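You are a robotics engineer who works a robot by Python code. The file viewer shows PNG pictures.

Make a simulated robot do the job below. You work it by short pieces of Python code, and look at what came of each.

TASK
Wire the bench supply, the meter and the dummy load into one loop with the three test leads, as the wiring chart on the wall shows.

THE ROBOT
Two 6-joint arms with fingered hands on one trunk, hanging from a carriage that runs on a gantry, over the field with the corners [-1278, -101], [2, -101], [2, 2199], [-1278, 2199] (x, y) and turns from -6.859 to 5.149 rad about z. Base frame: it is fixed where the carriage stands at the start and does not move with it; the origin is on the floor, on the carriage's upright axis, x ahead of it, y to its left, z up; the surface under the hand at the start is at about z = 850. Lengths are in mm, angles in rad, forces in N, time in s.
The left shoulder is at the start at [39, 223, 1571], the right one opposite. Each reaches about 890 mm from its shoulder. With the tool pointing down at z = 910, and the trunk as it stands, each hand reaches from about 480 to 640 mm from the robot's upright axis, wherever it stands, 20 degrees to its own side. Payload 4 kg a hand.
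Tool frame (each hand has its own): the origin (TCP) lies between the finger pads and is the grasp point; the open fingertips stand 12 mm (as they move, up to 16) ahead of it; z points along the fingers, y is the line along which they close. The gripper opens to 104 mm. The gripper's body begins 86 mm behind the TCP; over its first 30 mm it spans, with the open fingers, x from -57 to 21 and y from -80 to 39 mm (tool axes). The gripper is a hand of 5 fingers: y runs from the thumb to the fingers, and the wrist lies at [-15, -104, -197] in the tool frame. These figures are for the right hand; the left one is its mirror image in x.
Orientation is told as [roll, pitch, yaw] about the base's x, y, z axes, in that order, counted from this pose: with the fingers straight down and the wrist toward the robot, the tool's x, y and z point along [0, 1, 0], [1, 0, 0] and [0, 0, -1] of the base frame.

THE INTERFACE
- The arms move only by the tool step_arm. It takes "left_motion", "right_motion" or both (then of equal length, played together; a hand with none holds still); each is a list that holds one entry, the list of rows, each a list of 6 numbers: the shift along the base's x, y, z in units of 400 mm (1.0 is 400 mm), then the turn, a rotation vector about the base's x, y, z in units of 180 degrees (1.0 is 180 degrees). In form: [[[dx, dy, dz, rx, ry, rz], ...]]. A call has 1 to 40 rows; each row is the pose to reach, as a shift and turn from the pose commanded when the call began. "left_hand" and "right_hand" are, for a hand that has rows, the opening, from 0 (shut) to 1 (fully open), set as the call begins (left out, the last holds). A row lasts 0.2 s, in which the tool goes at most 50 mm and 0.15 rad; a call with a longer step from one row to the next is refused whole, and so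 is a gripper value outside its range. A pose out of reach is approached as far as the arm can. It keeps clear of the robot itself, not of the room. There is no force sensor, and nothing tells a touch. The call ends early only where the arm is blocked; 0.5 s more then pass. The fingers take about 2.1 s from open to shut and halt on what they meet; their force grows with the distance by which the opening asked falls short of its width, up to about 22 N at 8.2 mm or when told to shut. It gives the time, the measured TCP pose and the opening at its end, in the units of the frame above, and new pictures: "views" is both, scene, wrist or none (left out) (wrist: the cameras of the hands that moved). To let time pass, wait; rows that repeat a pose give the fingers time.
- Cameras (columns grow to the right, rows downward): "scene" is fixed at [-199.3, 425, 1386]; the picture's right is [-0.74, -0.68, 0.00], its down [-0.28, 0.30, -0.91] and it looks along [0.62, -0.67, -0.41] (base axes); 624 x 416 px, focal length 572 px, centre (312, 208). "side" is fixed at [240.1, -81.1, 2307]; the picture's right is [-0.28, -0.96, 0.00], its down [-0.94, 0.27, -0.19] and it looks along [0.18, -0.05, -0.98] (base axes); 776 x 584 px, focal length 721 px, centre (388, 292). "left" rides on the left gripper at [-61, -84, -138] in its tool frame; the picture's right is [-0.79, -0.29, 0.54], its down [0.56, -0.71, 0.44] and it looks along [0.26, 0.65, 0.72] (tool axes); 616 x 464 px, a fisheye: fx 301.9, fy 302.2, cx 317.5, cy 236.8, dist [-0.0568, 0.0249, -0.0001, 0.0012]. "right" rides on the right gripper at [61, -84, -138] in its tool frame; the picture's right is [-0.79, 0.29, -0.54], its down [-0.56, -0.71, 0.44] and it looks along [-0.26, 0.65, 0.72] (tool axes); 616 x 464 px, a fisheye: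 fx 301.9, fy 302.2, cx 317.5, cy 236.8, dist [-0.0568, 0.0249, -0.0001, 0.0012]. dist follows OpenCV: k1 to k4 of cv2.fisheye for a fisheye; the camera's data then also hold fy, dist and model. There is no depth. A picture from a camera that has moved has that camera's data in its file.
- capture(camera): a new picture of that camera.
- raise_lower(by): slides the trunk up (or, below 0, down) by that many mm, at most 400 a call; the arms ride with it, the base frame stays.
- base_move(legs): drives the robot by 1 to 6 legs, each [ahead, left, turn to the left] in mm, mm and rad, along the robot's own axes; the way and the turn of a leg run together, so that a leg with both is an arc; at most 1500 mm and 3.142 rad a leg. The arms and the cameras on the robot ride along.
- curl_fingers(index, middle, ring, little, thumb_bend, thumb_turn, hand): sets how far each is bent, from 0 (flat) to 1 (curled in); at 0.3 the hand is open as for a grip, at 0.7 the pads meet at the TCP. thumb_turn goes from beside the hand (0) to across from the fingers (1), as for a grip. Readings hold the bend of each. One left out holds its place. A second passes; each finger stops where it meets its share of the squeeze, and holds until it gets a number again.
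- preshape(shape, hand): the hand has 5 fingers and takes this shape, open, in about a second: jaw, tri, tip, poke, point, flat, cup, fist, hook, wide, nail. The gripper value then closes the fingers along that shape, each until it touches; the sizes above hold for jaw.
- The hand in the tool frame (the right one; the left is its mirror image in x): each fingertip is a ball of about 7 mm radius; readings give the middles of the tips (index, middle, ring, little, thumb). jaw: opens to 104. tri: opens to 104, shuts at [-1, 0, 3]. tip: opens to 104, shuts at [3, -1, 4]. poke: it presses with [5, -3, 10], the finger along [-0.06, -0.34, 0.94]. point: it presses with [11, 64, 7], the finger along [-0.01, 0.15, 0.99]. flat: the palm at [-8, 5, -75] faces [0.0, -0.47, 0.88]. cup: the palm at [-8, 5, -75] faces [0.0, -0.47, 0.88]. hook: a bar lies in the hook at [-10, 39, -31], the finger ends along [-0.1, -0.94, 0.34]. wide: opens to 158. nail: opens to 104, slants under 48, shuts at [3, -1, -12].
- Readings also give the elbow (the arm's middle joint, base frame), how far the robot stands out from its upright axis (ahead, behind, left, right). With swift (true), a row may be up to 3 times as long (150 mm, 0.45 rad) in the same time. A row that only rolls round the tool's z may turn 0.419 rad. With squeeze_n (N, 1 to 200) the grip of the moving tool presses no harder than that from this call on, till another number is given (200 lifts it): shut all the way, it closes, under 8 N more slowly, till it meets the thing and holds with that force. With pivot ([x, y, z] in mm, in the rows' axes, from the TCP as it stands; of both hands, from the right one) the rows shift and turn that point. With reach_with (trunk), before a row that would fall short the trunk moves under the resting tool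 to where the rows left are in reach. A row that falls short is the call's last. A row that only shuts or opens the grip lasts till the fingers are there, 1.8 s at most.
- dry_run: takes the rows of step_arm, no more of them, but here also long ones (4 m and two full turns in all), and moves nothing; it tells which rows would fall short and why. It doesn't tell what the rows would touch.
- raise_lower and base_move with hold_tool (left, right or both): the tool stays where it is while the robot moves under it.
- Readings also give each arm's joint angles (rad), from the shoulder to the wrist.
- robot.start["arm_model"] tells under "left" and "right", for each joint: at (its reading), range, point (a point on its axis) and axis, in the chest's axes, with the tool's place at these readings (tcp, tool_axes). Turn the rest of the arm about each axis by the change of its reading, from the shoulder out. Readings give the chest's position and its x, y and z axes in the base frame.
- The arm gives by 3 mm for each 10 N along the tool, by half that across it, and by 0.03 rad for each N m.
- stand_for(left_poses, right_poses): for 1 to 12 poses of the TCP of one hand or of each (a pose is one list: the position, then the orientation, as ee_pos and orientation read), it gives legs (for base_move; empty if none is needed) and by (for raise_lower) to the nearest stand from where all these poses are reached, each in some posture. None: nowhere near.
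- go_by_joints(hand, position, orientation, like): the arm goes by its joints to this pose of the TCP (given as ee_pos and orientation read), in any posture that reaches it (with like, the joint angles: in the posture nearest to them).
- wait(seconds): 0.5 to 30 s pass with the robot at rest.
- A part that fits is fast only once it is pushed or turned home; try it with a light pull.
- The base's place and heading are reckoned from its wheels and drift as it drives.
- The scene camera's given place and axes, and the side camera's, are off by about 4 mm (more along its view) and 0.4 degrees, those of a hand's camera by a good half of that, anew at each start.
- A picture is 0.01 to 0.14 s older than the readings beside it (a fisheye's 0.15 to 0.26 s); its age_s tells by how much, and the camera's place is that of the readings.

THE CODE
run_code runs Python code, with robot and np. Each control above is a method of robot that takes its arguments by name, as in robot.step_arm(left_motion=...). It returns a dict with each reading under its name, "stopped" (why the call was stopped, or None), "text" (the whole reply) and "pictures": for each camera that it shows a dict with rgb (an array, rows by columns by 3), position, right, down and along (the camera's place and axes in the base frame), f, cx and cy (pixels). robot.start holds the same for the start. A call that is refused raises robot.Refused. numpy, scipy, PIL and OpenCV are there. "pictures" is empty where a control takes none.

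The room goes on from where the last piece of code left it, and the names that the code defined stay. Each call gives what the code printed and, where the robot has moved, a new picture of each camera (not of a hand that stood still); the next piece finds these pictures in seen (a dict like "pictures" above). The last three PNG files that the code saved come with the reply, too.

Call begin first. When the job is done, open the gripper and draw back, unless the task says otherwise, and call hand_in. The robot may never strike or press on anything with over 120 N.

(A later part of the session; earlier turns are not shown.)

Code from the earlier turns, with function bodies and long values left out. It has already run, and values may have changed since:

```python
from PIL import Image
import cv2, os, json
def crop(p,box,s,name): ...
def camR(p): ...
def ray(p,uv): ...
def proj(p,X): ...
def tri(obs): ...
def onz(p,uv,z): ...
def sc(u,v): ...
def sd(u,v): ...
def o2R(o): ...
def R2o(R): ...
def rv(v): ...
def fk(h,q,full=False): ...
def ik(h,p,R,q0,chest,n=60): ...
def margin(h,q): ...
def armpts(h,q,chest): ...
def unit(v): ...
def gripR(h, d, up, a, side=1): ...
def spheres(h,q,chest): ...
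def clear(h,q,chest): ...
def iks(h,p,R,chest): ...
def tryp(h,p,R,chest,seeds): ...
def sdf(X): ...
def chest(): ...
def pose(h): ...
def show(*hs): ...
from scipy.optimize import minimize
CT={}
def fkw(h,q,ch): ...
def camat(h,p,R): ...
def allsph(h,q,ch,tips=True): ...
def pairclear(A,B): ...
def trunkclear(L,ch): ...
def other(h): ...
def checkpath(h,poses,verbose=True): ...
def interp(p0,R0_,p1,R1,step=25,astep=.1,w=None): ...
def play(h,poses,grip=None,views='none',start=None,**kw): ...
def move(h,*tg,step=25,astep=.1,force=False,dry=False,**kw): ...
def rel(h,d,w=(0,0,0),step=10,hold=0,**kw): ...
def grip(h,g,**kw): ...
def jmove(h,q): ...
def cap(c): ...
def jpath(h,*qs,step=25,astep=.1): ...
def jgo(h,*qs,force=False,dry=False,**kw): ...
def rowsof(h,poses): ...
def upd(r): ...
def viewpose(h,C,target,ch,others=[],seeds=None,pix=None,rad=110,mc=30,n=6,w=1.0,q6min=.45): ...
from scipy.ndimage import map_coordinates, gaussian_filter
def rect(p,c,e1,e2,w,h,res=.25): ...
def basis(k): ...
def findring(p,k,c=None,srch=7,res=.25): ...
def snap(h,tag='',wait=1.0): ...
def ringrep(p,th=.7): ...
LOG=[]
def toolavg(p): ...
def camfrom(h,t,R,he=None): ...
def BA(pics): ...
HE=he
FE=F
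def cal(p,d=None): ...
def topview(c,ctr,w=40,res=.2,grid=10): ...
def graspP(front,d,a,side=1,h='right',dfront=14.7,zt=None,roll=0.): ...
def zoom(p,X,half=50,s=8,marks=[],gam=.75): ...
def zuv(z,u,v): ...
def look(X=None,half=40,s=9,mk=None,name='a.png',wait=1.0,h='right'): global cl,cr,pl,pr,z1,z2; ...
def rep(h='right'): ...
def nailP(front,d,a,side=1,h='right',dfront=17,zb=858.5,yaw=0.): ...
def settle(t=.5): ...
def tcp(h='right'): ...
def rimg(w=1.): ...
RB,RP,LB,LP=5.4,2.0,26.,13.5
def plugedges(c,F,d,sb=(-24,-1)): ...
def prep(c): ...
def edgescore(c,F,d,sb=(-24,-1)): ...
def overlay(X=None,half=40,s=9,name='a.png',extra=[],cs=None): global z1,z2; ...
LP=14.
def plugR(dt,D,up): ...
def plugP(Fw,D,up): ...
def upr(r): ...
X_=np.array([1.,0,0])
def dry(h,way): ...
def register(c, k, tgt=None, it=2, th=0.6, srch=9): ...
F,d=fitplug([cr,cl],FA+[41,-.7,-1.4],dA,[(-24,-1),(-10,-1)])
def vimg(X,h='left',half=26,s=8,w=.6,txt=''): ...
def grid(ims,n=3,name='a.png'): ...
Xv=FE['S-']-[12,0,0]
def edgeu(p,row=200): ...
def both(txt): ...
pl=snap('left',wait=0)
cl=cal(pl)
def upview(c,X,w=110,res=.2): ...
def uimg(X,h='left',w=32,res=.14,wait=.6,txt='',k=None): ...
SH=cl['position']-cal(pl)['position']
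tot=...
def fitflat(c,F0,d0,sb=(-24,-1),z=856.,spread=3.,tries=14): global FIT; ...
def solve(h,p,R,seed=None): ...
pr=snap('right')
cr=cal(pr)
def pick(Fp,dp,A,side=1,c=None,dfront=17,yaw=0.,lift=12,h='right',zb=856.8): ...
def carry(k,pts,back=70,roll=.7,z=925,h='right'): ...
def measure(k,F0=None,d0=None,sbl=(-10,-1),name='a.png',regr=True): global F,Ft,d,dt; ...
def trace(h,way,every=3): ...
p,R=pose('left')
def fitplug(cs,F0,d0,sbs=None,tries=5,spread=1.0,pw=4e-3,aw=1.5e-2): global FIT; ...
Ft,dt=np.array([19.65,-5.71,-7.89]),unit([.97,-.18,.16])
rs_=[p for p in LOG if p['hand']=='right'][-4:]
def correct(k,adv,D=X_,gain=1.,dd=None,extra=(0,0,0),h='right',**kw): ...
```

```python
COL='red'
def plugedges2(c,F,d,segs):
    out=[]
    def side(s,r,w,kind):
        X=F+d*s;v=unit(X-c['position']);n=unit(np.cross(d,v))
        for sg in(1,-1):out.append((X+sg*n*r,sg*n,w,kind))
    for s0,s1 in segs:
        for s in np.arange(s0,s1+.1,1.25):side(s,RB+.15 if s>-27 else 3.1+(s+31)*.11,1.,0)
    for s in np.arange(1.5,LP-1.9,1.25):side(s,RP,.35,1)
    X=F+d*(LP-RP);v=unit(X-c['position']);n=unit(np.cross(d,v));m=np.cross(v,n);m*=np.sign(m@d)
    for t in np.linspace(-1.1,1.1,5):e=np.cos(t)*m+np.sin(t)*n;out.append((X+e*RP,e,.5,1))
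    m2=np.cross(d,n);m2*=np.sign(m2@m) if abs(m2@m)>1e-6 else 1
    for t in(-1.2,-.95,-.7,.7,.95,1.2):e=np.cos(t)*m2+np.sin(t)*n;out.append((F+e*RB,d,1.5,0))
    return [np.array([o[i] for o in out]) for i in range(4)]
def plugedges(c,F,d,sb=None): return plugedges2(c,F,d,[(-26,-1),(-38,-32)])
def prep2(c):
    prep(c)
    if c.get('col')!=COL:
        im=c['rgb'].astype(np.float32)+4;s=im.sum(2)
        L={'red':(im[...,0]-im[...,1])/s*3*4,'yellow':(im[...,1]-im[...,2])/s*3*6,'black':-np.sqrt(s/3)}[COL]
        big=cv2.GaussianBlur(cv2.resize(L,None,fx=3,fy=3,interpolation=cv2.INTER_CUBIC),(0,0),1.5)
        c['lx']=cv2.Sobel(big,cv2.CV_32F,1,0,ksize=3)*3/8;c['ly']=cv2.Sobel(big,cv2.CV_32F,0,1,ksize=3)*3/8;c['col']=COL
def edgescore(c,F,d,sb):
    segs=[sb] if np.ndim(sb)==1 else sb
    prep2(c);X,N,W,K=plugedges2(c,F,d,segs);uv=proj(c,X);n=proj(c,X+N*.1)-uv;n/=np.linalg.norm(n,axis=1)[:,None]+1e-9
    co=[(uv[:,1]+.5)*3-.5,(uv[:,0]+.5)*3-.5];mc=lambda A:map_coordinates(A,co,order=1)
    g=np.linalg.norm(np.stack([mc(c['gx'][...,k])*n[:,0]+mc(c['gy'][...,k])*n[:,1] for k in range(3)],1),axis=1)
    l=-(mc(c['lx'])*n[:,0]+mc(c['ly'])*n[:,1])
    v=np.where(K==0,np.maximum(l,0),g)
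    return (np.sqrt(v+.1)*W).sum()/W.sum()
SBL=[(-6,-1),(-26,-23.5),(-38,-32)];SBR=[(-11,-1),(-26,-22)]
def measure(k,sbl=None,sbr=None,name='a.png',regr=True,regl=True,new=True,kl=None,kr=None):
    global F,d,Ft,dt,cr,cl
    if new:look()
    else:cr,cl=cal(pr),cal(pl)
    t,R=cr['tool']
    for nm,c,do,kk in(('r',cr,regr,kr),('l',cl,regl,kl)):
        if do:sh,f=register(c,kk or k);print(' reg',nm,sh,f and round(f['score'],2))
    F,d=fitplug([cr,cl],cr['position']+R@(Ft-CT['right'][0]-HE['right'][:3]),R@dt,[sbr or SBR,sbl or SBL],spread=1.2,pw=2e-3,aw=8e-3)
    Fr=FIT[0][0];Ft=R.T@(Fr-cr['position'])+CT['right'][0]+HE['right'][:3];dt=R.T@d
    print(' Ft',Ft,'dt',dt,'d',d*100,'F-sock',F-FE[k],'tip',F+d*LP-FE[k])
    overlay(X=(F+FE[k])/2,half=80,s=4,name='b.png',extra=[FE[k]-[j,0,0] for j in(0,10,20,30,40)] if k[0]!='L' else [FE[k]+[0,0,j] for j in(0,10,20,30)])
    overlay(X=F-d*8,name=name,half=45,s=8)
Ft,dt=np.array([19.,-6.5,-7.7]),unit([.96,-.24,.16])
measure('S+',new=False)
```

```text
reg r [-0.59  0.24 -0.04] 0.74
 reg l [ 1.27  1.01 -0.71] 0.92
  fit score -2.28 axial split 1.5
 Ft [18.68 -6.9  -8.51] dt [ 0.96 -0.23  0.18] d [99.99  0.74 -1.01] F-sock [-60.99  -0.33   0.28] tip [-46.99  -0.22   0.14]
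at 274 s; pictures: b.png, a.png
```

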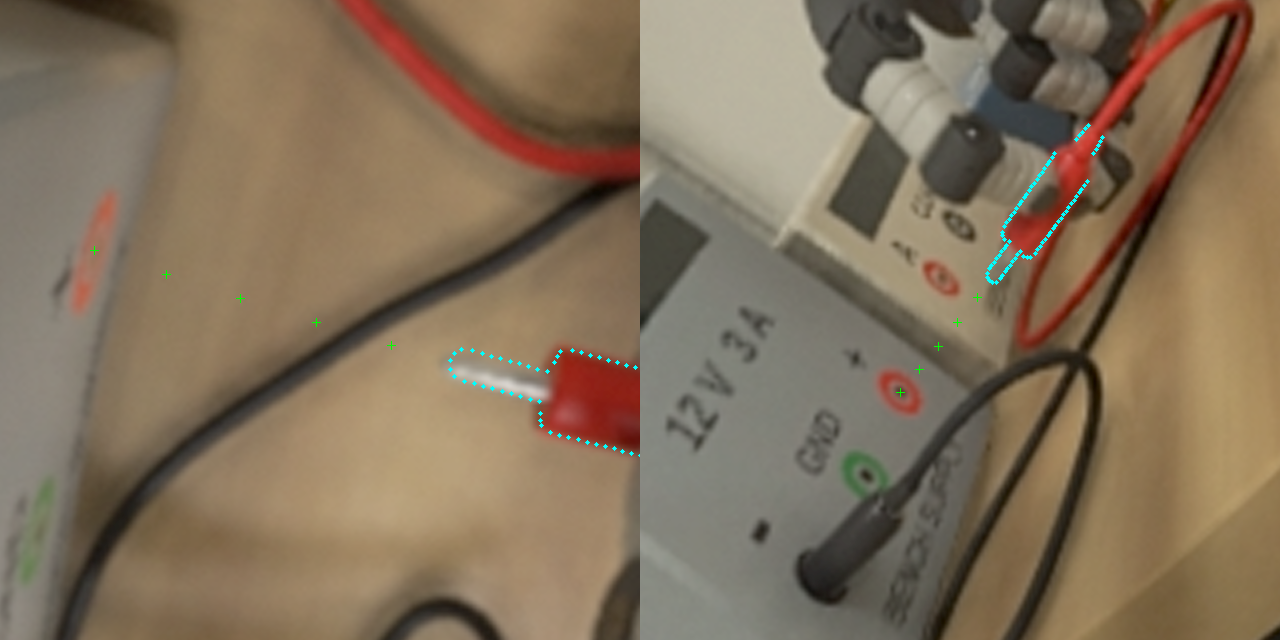

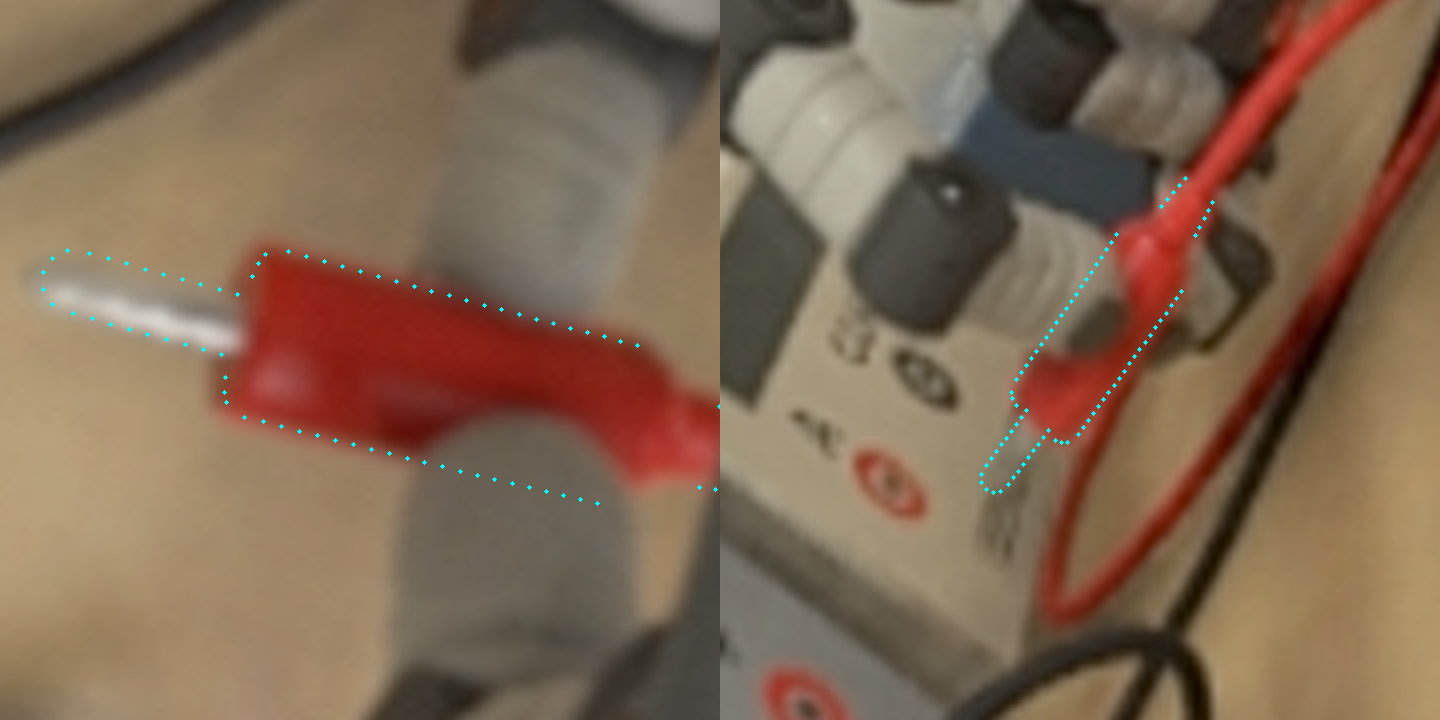

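```python
def approach(k,gap=4,D=X_):
    global SH,Xv,T0,tot,FREF
    SH=cl['position']-cal(pl)['position'];Xv=FE[k]-D*12
    tip=F+d*LP;dist=(FE[k]-tip)@D;off=tip-FE[k]+D*dist
    T0=cr['tool'][0]+D*(dist+LP)-off;print('TCP when home',T0)
    rel('right',D*(dist-gap)-off,step=10);tot=-gap;FREF=F+D*(dist-gap)-off
def leftfit(k,Fexp,dexp):
    # fit in left picture only: offset along axis (assuming on axis) and across
    p=LOG[-1];c=cal(p);c['position']=c['position']+SH;D=dexp;v=unit(Fexp-c['position']);n=unit(np.cross(D,v));n*=np.sign(n[2]+1e-3*n[0])
    def un(x):return Fexp+D*x[0]+n*x[1],unit(D+n*x[2]/12)
    f=lambda x:-edgescore(c,*un(x),SBL)+1e-3*x[:2]@x[:2]+8e-3*x[2]**2
    r=min((minimize(f,x0,method='Nelder-Mead',options=dict(initial_simplex=np.array(x0)+np.vstack([np.zeros(3),np.eye(3)*.6]))) for x0 in([0,0,0],[-3,0,0],[-1,1,0],[-1,-1,0])),key=lambda r:r.fun)
    Fx,dx=un(r.x);print('    left: front gap %.1f across %.1f tilt %.1f deg  score %.2f'%((FE[k]-Fx)@D,(Fx-FE[k])@n,np.degrees(r.x[2]/12),r.fun))
    return Fx
approach('S+')
ims=[uimg(Xv,txt=str(tot),k=1,wait=1)];rep();Fx=leftfit('S+',FREF,X_)
for dx in(3,2,2,2,2):
    rel('right',[dx,0,0]);tot+=dx;ims.append(uimg(Xv,txt=str(tot),k=1));rep();Fx=leftfit('S+',Fx+X_*dx*.7,X_)
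grid(ims)
```

```text
TCP when home [543.71 -45.41 877.02]
[524.9, -44.0, 876.2] [-0.036, 0.712, -1.881] w 5.7 [[7.0, 7.6, -11.7], [-9.9, -2.1, -58.1], [-0.4, -13.2, -13.0]]
    left: front gap 16.3 across -0.6 tilt -0.3 deg  score -1.23
[527.0, -47.3, 875.6] [-0.036, 0.712, -1.881] w 5.7 [[7.0, 7.6, -11.7], [-9.9, -2.1, -58.1], [-0.4, -13.2, -13.0]]
    left: front gap 13.5 across -0.5 tilt -1.0 deg  score -1.22
[529.9, -45.3, 877.0] [-0.036, 0.712, -1.879] w 5.5 [[7.0, 7.6, -11.7], [-9.9, -2.1, -58.1], [1.3, -12.5, -13.4]]
    left: front gap 11.0 across 0.0 tilt 0.4 deg  score -1.17
[531.6, -47.4, 876.2] [-0.037, 0.713, -1.88] w 5.5 [[7.0, 7.6, -11.7], [-9.9, -2.1, -58.1], [-0.3, -11.6, -13.6]]
    left: front gap 10.6 across 0.0 tilt 0.6 deg  score -1.17
[533.2, -46.9, 876.1] [-0.037, 0.712, -1.882] w 5.5 [[7.0, 7.6, -11.7], [-9.9, -2.1, -58.1], [-0.3, -11.6, -13.6]]
    left: front gap 10.5 across -0.5 tilt 1.4 deg  score -1.17
[532.8, -46.3, 875.5] [-0.037, 0.711, -1.884] w 5.4 [[7.0, 7.6, -11.7], [-9.9, -2.1, -58.1], [-0.3, -11.6, -13.6]]
    left: front gap 10.2 across -0.9 tilt 1.4 deg  score -1.15
at 282 s; pictures: scene, right, side, a.png
```

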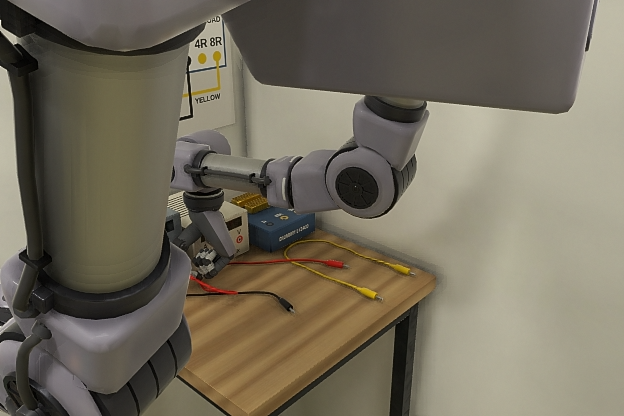

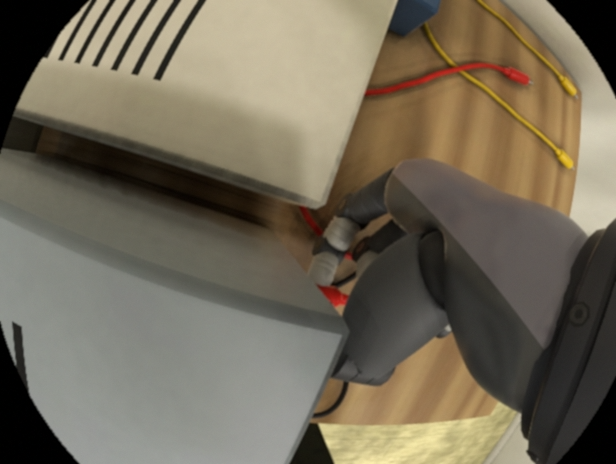

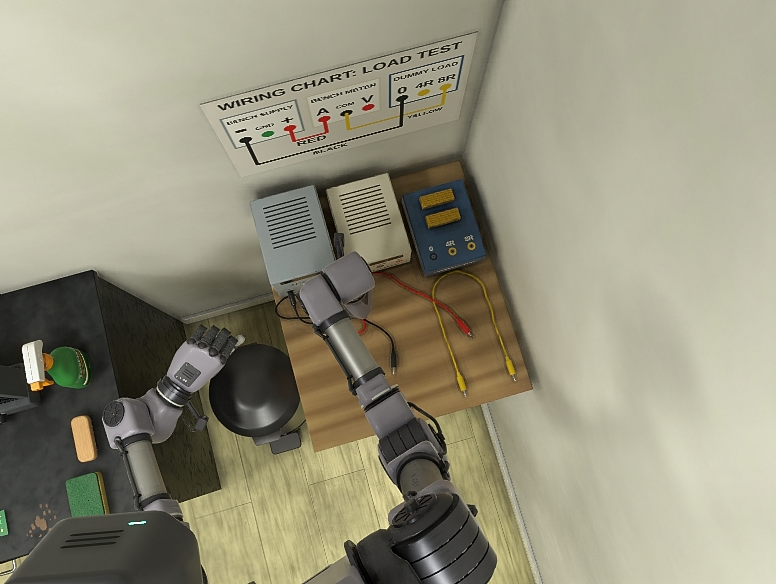

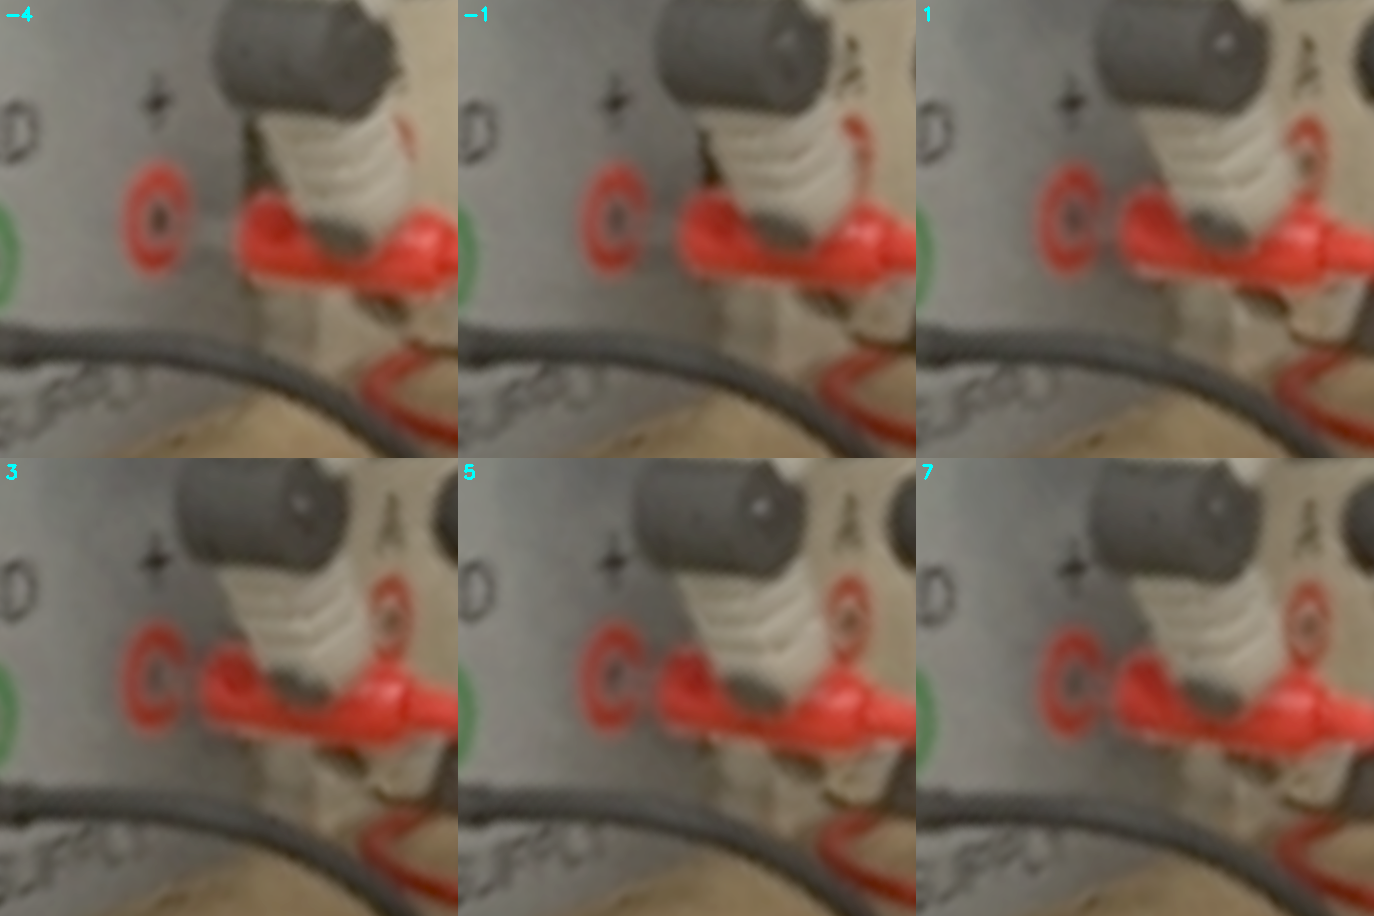

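```python
grip('right',0.0,squeeze_n=15);ims=[]
for dd in([2,0,.8],[2,0,.4],[3,0,.3],[3,0,0],[3,0,0],[2,0,0]):
    rel('right',dd);tot+=dd[0];ims.append(uimg(Xv,txt=str(tot),k=1));rep();Fx=leftfit('S+',Fx+X_*dd[0]*.7,X_)
grid(ims)
```

```text
[534.6, -46.5, 877.4] [-0.042, 0.709, -1.885] w 5.0 [[7.7, 8.1, -12.5], [-9.9, -2.1, -58.1], [0.6, -11.0, -14.3]]
    left: front gap 8.4 across 0.2 tilt -0.1 deg  score -1.09
[535.9, -46.5, 877.6] [-0.046, 0.709, -1.89] w 5.0 [[7.7, 8.1, -12.5], [-9.9, -2.1, -58.1], [0.6, -11.0, -14.3]]
    left: front gap 7.5 across -0.6 tilt -0.5 deg  score -1.08
[535.9, -44.8, 877.3] [-0.05, 0.708, -1.892] w 4.9 [[6.9, 6.9, -12.0], [-9.9, -2.1, -58.1], [0.6, -11.0, -14.3]]
    left: front gap 5.1 across -2.2 tilt -2.3 deg  score -1.06
[537.9, -46.4, 875.8] [-0.05, 0.707, -1.894] w 4.9 [[6.9, 6.9, -12.0], [-9.9, -2.1, -58.1], [-0.6, -12.2, -13.4]]
    left: front gap 5.6 across -2.2 tilt -1.6 deg  score -1.04
[537.8, -46.2, 875.5] [-0.052, 0.705, -1.897] w 4.9 [[6.9, 6.9, -12.0], [-9.9, -2.1, -58.1], [-0.6, -12.2, -13.4]]
    left: front gap 6.0 across -2.0 tilt -2.1 deg  score -1.06
[543.1, -46.7, 875.7] [-0.053, 0.707, -1.896] w 4.9 [[6.9, 6.9, -12.0], [-9.9, -2.1, -58.1], [-3.1, -10.6, -14.1]]
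    left: front gap 5.7 across -1.7 tilt -2.2 deg  score -1.05
at 289 s; pictures: scene, right, side, a.png
```

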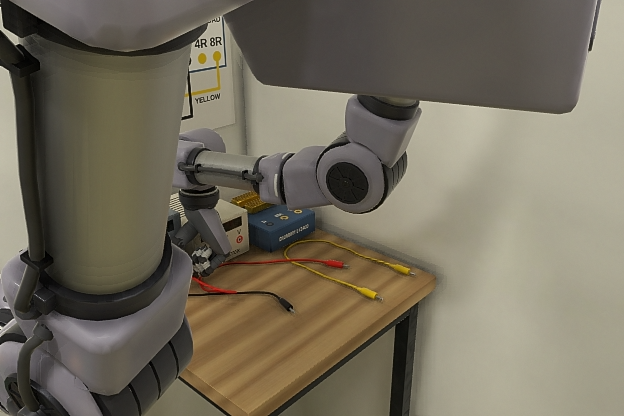

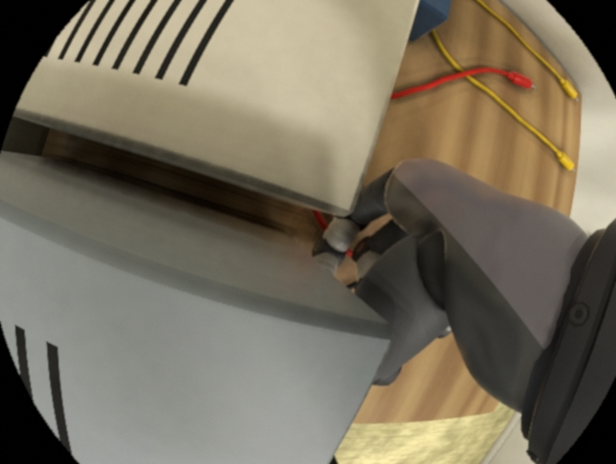

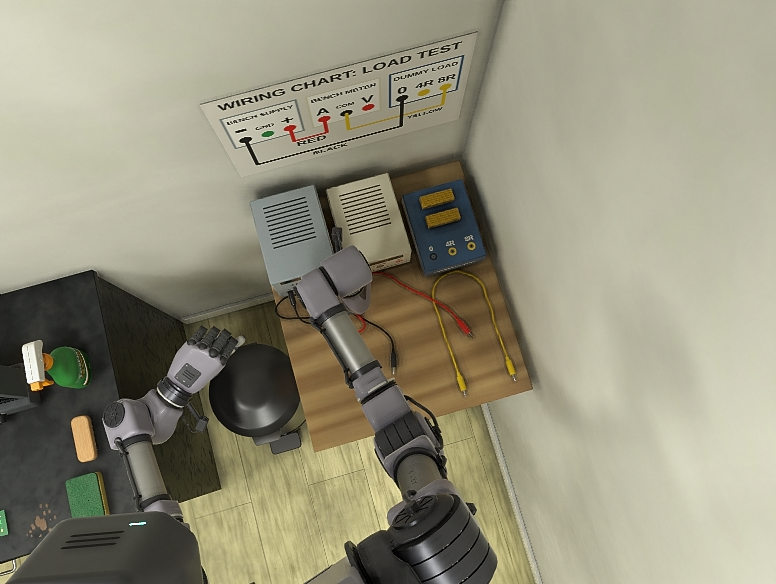

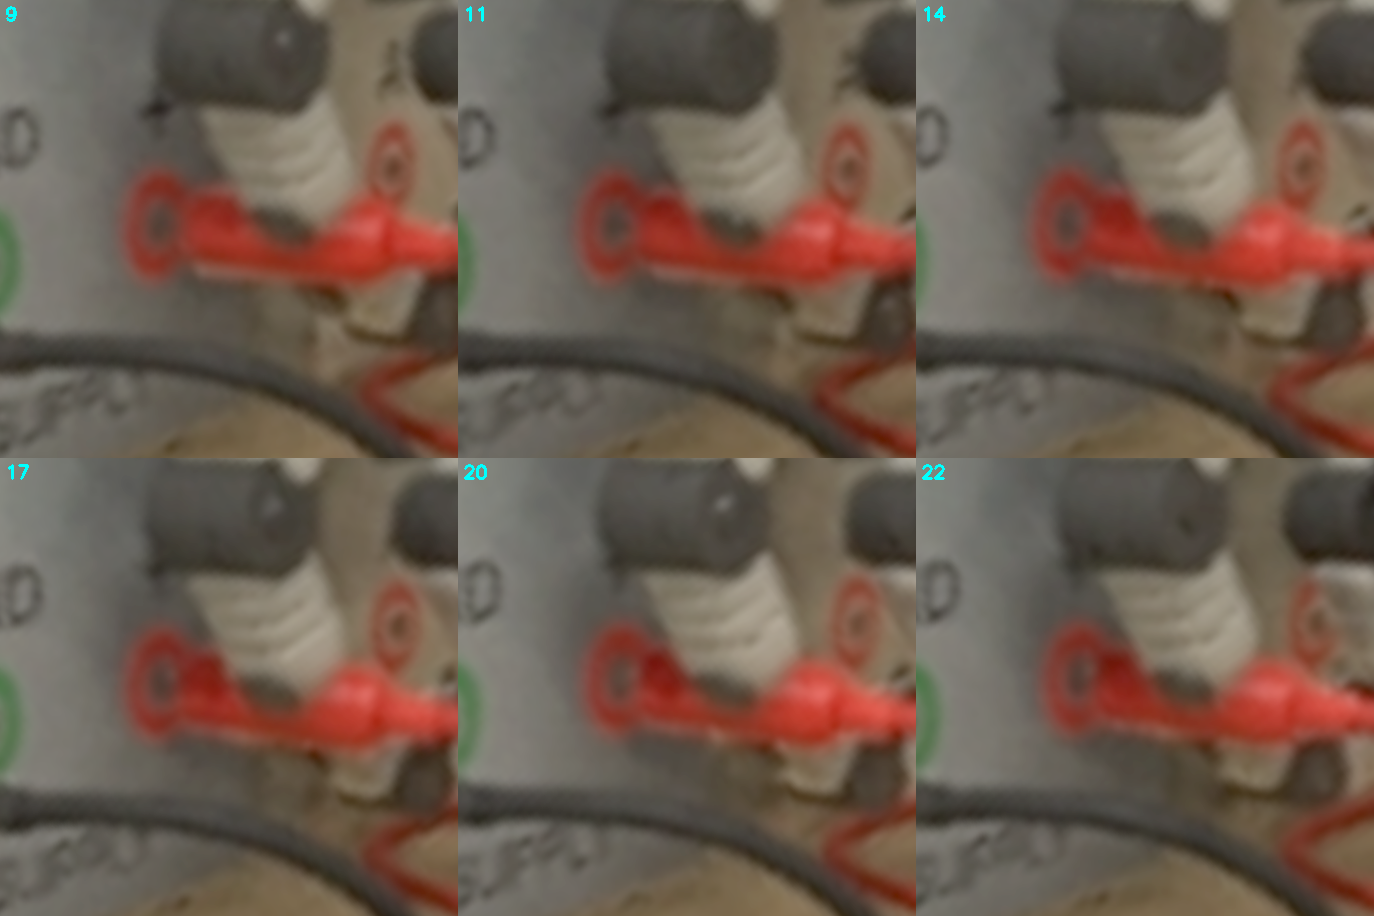

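```python
ims=[]
for dd in([-6,0,0],[-6,0,-.8]):
    rel('right',dd,step=3);tot+=dd[0];ims.append(uimg(Xv,txt=str(tot),k=1));rep();Fx=leftfit('S+',Fx,X_)
rel('right',[-3,0,-.5]);tot-=3;ims.append(uimg(Xv,txt=str(tot),k=1));rep()
grip('right',0.22);ims.append(uimg(Xv,txt='open',k=1));rep()
rel('right',upr(.7)*25+[-4,0,0],step=6);rel('right',[-45,0,10],step=15);ims.append(uimg(Xv,txt='away',k=1));rep()
grid(ims,name='c.png')
look(X=FE['S+']-[12,0,0],name='b.png',wait=0)
for c in(cr,cl):print(register(c,'SG')[0])
F,d=fitplug([cr,cl],FE['S+']-[6,0,0],X_,[[(-26,-1),(-38,-32)]]*2,spread=2,pw=5e-4,aw=2e-3);print(F-FE['S+'],d*100,[f[0]-FE['S+'] for f in FIT]);overlay(X=F-d*8,half=45,s=8)
```

```text
[541.1, -45.8, 878.0] [-0.047, 0.709, -1.89] w 3.9 [[6.9, 6.9, -12.0], [-9.9, -2.1, -58.1], [-2.9, -10.7, -12.9]]
    left: front gap 5.7 across -1.7 tilt -3.0 deg  score -1.06
[538.8, -46.1, 877.4] [-0.044, 0.709, -1.888] w 3.7 [[6.9, 6.9, -12.0], [-9.9, -2.1, -58.1], [-1.7, -11.5, -13.2]]
    left: front gap 3.6 across -1.0 tilt -1.1 deg  score -1.07
[536.3, -46.7, 877.7] [-0.044, 0.709, -1.886] w 3.9 [[6.9, 6.9, -12.0], [-9.9, -2.1, -58.1], [-0.8, -12.2, -13.0]]
[534.8, -46.0, 877.1] [-0.044, 0.709, -1.888] w 24.9 [[8.7, 18.3, -12.2], [-9.7, -2.4, -46.3], [0.3, -19.6, -13.6]]
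[486.4, -63.4, 908.1] [-0.044, 0.71, -1.887] w 24.9 [[8.7, 18.3, -12.2], [-9.7, -2.4, -46.3], [0.3, -19.6, -13.6]]
tcp [486.38 -62.79 907.61] [-0.04  0.71 -1.89] w 24.9 tips [[8.7, 18.3, -12.2], [-9.7, -2.4, -46.3], [0.3, -19.6, -13.6]]
None
[ 0.56  0.5  -0.23]
  fit score -2.45 axial split -0.6
[-8.32  0.24  0.35] [99.97  1.26  2.1 ] [array([-8.02,  0.24,  0.35]), array([-8.63,  0.24,  0.34])]
at 299 s; pictures: scene, right, side, c.png, b.png, a.png
```

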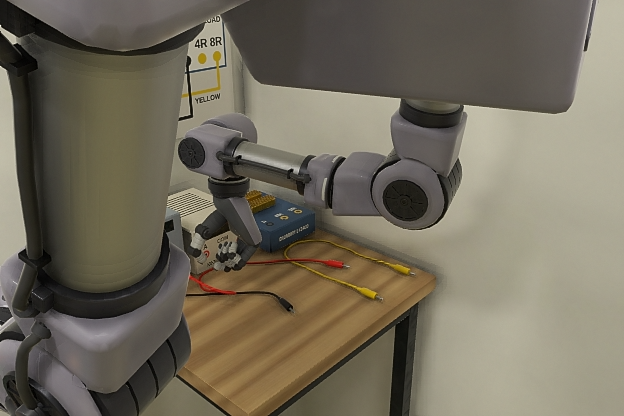

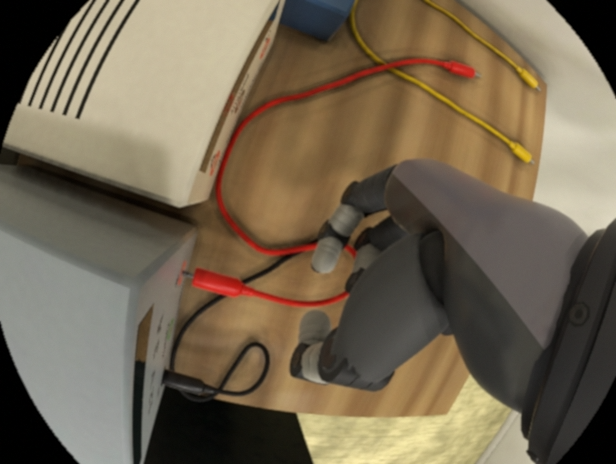

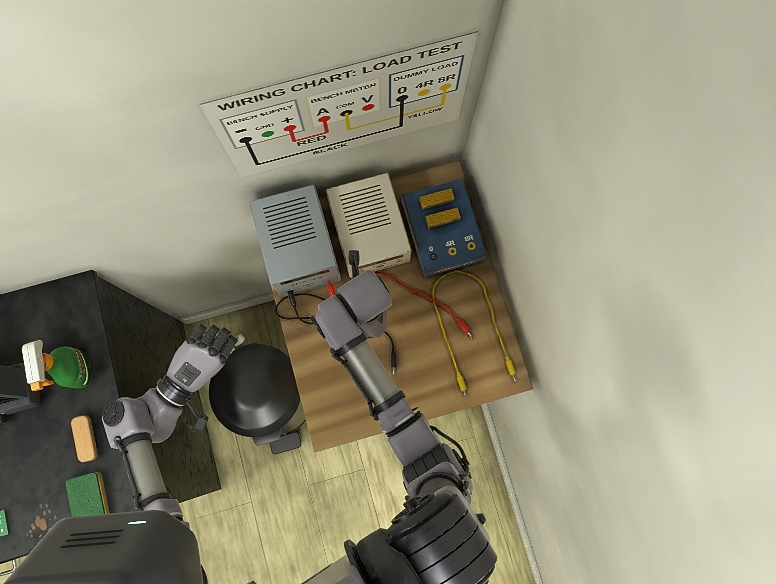

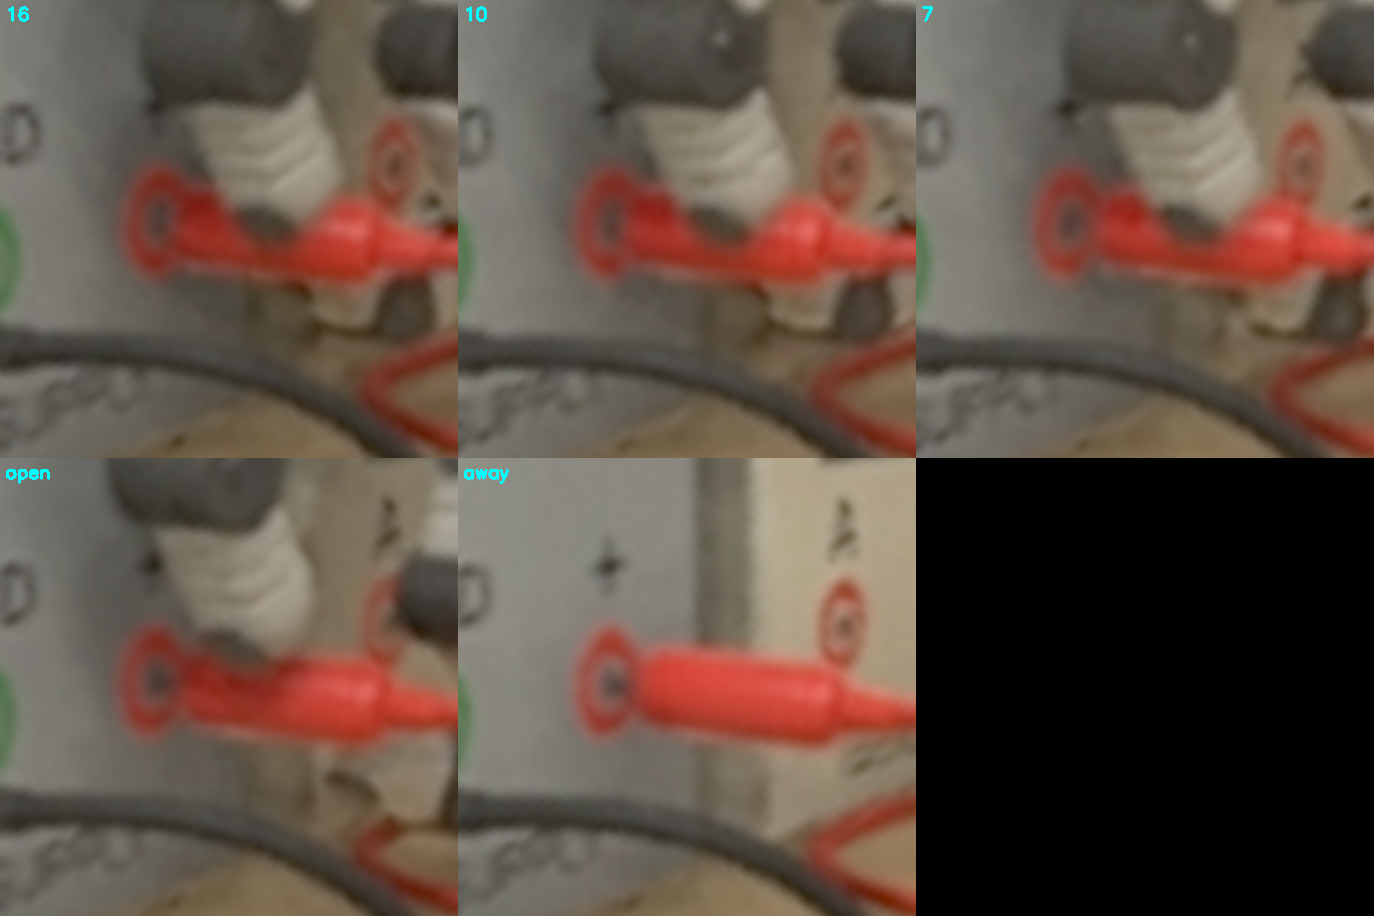

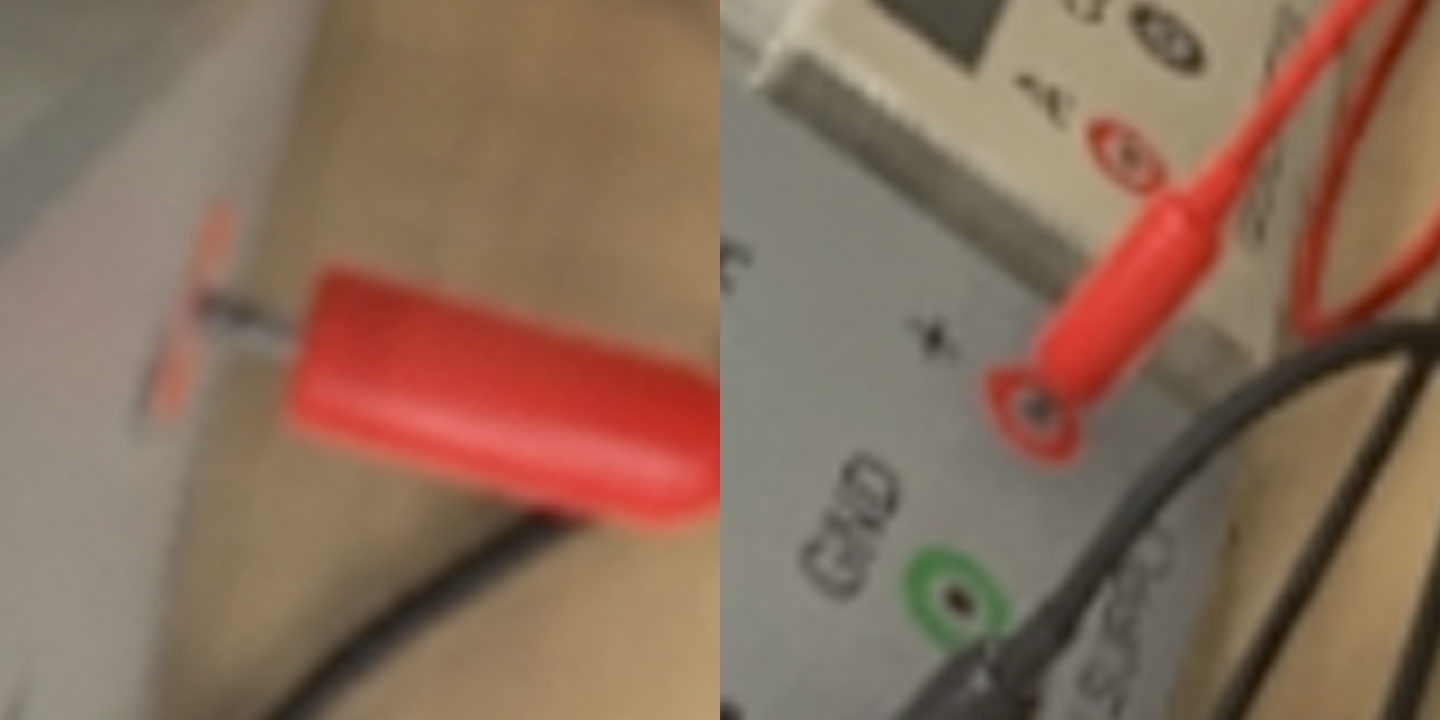

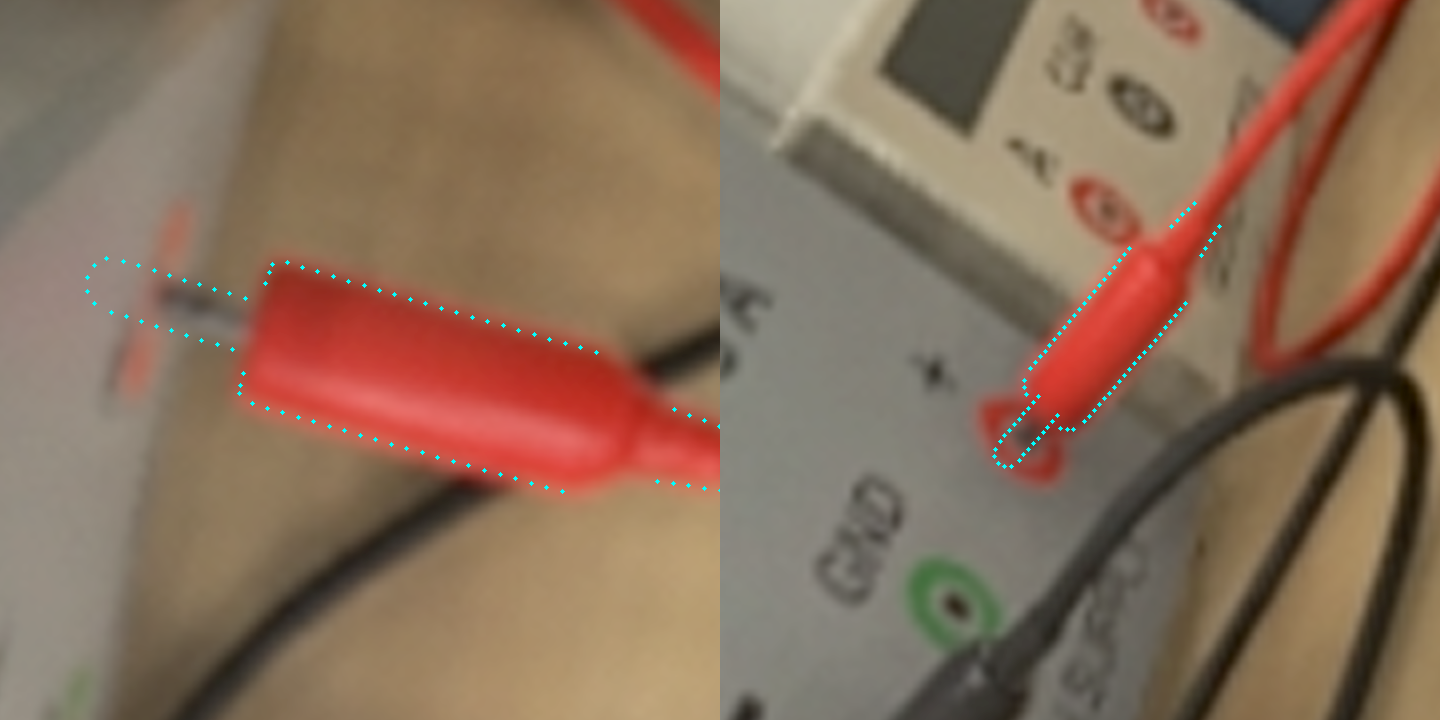

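```python
PC=np.array([3.5,-2.9,-11.8])
def setgrip(adeg,dfront=18,tw=-.28):
    global Ft,dt
    a_=np.radians(adeg);c=np.sqrt(1-tw*tw);dt=np.array([c*np.cos(a_),tw,c*np.sin(a_)]);Ft=PC+dt*dfront
setgrip(28,18,-.30)
print(dt@unit([7.2,21,1.3]))
pg,Rg=plugP(FE['S+']-[8.2,0,0],X_,upr(.7));print(pg,R2o(Rg),solve('right',pg,Rg))
move('right',(pg+upr(.7)*35,Rg),step=12,astep=.08)
look(X=FE['S+']-[15,0,0],half=60,s=6,name='b.png')
for c in(cr,cl):print(register(c,'SG')[0])
F,d=fitplug([cr,cl],FE['S+']-[8,0,0],X_,[[(-10,-1)],[(-26,-1),(-38,-32)]],spread=1,pw=2e-3,aw=8e-3);print(F-FE['S+'],d*100,[f[0]-FE['S+'] for f in FIT]);overlay(X=F-d*8,half=45,s=8)
```

```text
0.01558615732091745
[537.23 -43.94 876.7 ] [ 0.15  0.81 -2.02] [ 0.05  0.07  0.    1.48  0.1  -1.34  2.41]
  path right: n 5 err 0.0000 margin 0.33 clear 44 arms 147 dq 0.05 [ 0.02  0.13  0.    1.59  0.16 -1.42  2.42]
  off [-0.33  0.19  0.03] [-0.05  0.22  0.08]
tcp [537.3  -65.75 903.38] [ 0.15  0.81 -2.02] w 24.9 tips [[8.7, 18.3, -12.2], [-9.7, -2.4, -46.3], [0.3, -19.6, -13.6]]
None
[ 0.57  0.52 -0.29]
  fit score -2.39 axial split 0.3
[-8.79  0.11  0.34] [99.99 -0.68  1.42] [array([-8.93,  0.11,  0.34]), array([-8.65,  0.11,  0.34])]
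at 301 s; pictures: scene, right, side, b.png, a.png
```

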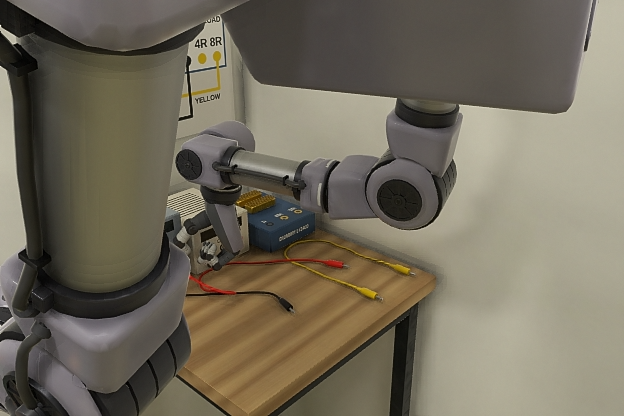

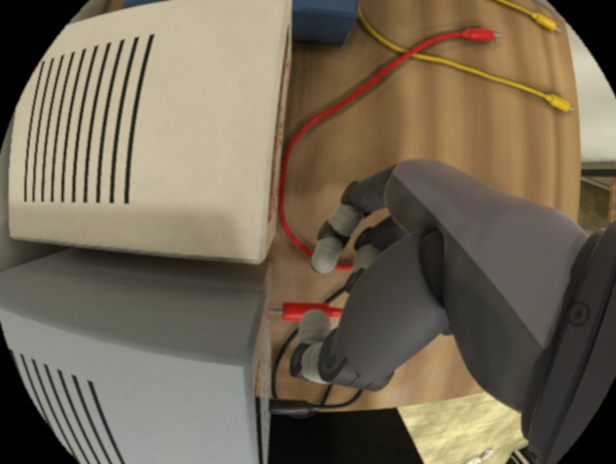

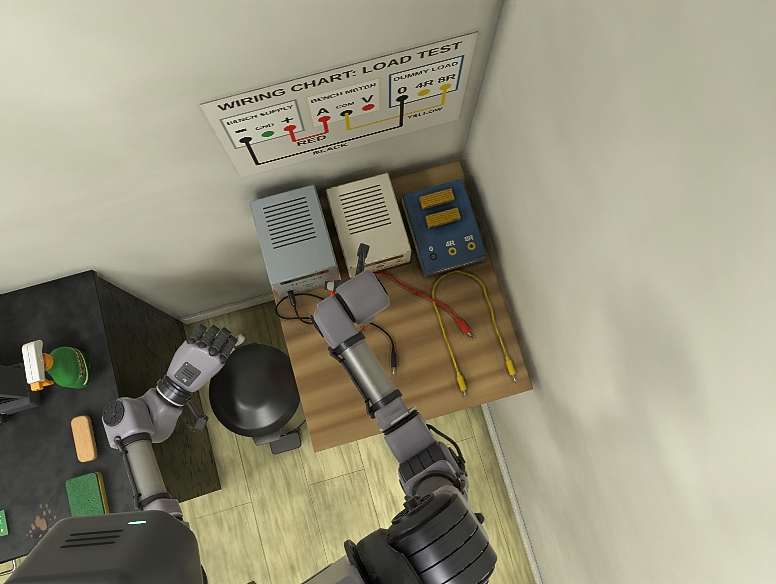

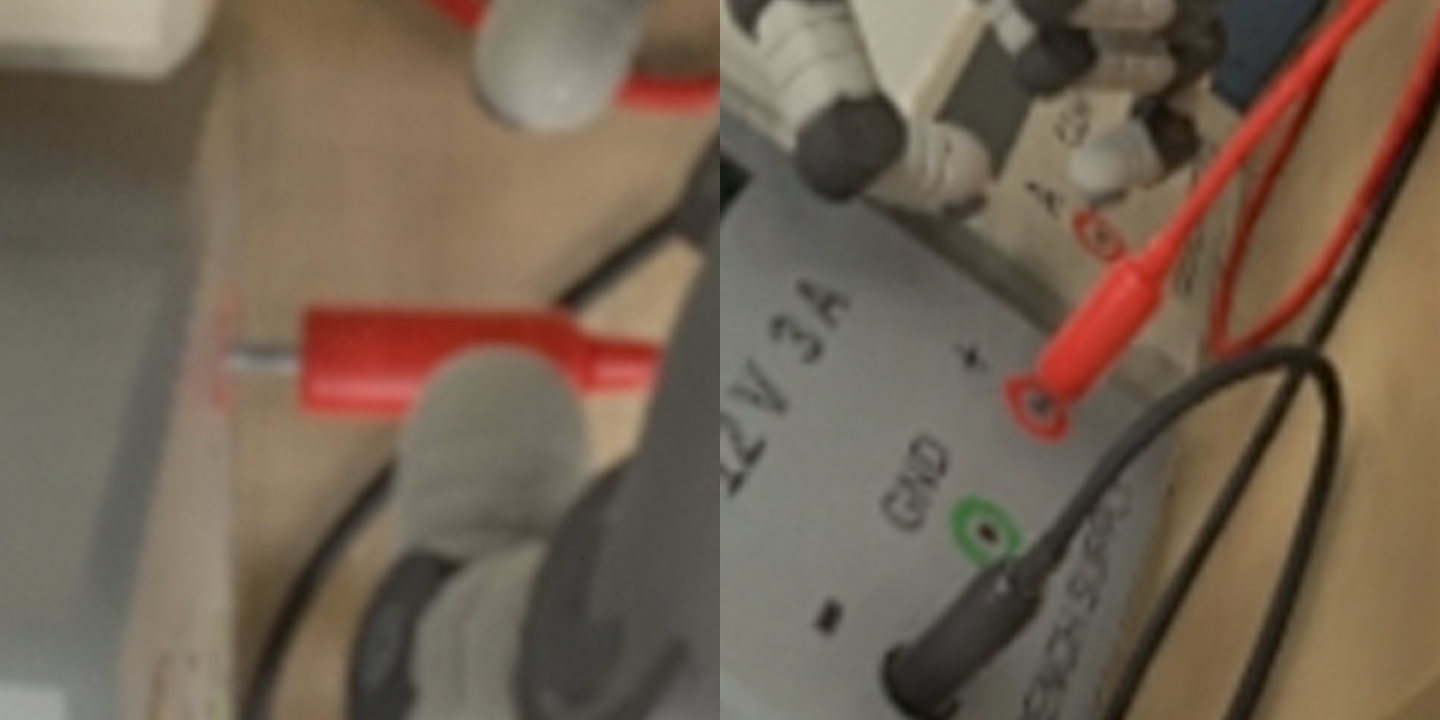

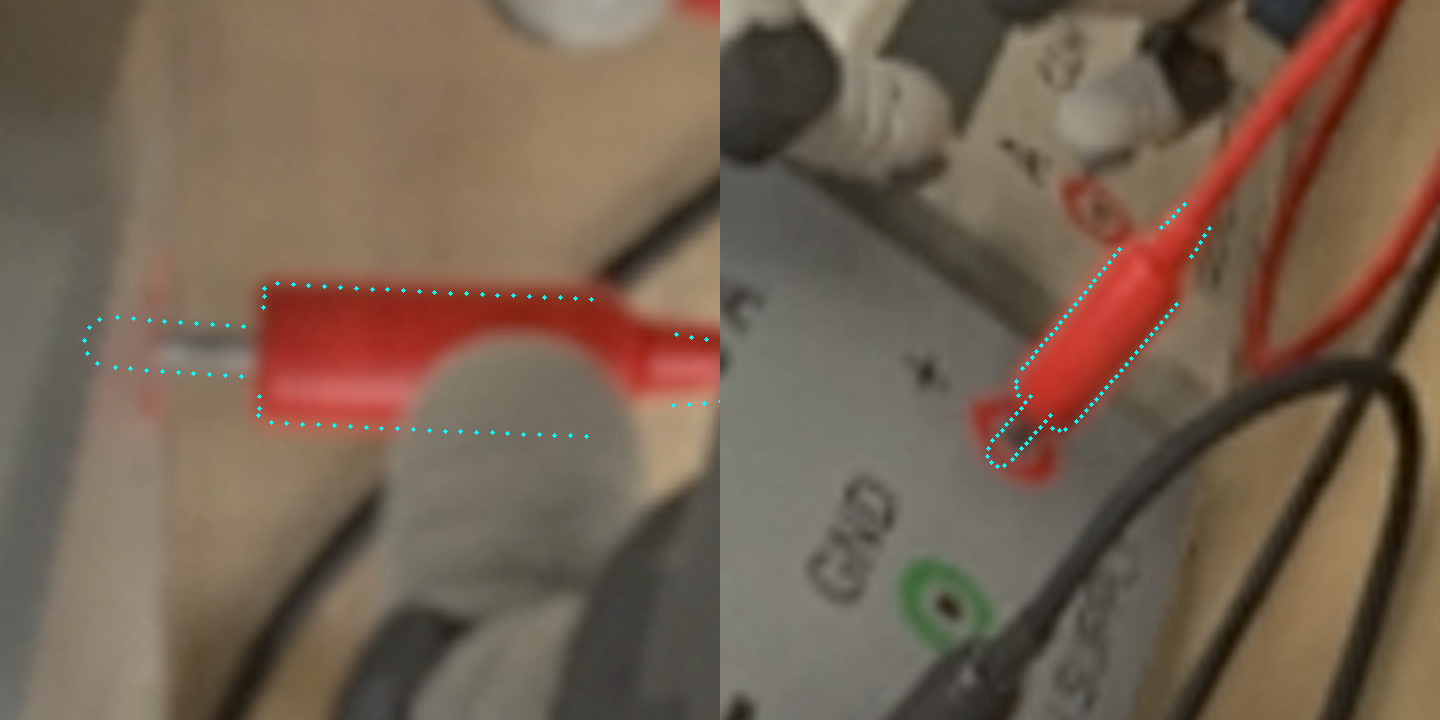

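```python
t,R=cr['tool'];Fw=FIT[0][0];tgt=Fw-R@Ft
rel('right',tgt-t,step=6)
def rview(X,txt='',w=24,res=.11,wait=.6):
    p=snap('right',wait=wait);c=cal(p);v=unit(X-c['position']);e1=unit(-X_+v*(v@X_)) if DAX[0] else unit(-DAX+v*(v@DAX));e2=np.cross(v,e1)
    im=rect(c,X,e1,e2,w,w*.7,res);im=(255*(im/255.)**.7).astype(np.uint8);cv2.putText(im,txt,(5,20),0,.6,(0,255,255),2)
    for j in range(-20,21,5):cv2.line(im,(int((w+j)/res),im.shape[0]-8),(int((w+j)/res),im.shape[0]),(0,255,255),1)
    return im
DAX=X_
def two(txt,wait=.6):
    i=rview(Xv,txt,wait=wait);p=snap('left',wait=0);c=cal(p);c['position']=c['position']+SH
    v=unit(Xv-c['position']);e1=unit(np.cross(v,[0,0,1]));e2=np.cross(v,e1);j=rect(c,Xv,e1,e2,24,24*.7,.11);j=(255*(j/255.)**.65).astype(np.uint8);rep();return np.vstack([i,j])
Xv=FE['S+']-[15,0,0];SH=cl['position']-cal(pl)['position']
ims=[two('open')]
grip('right',0.0,squeeze_n=5);ims.append(two('5N'))
grip('right',0.0,squeeze_n=14);ims.append(two('14N'))
grid(ims)
```

```text
[535.0, -43.6, 877.5] [0.148, 0.804, -2.021] w 24.9 [[8.7, 18.3, -12.2], [-9.7, -2.4, -46.3], [0.3, -19.6, -13.6]]
[535.1, -43.7, 877.5] [0.148, 0.804, -2.021] w 7.8 [[7.0, 8.2, -12.2], [-10.9, -3.0, -57.4], [0.1, -12.8, -13.1]]
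[535.2, -43.8, 877.4] [0.148, 0.805, -2.023] w 5.2 [[7.4, 7.6, -12.1], [-10.0, -2.4, -58.8], [-0.6, -12.2, -13.4]]
at 309 s; pictures: scene, right, side, a.png
```

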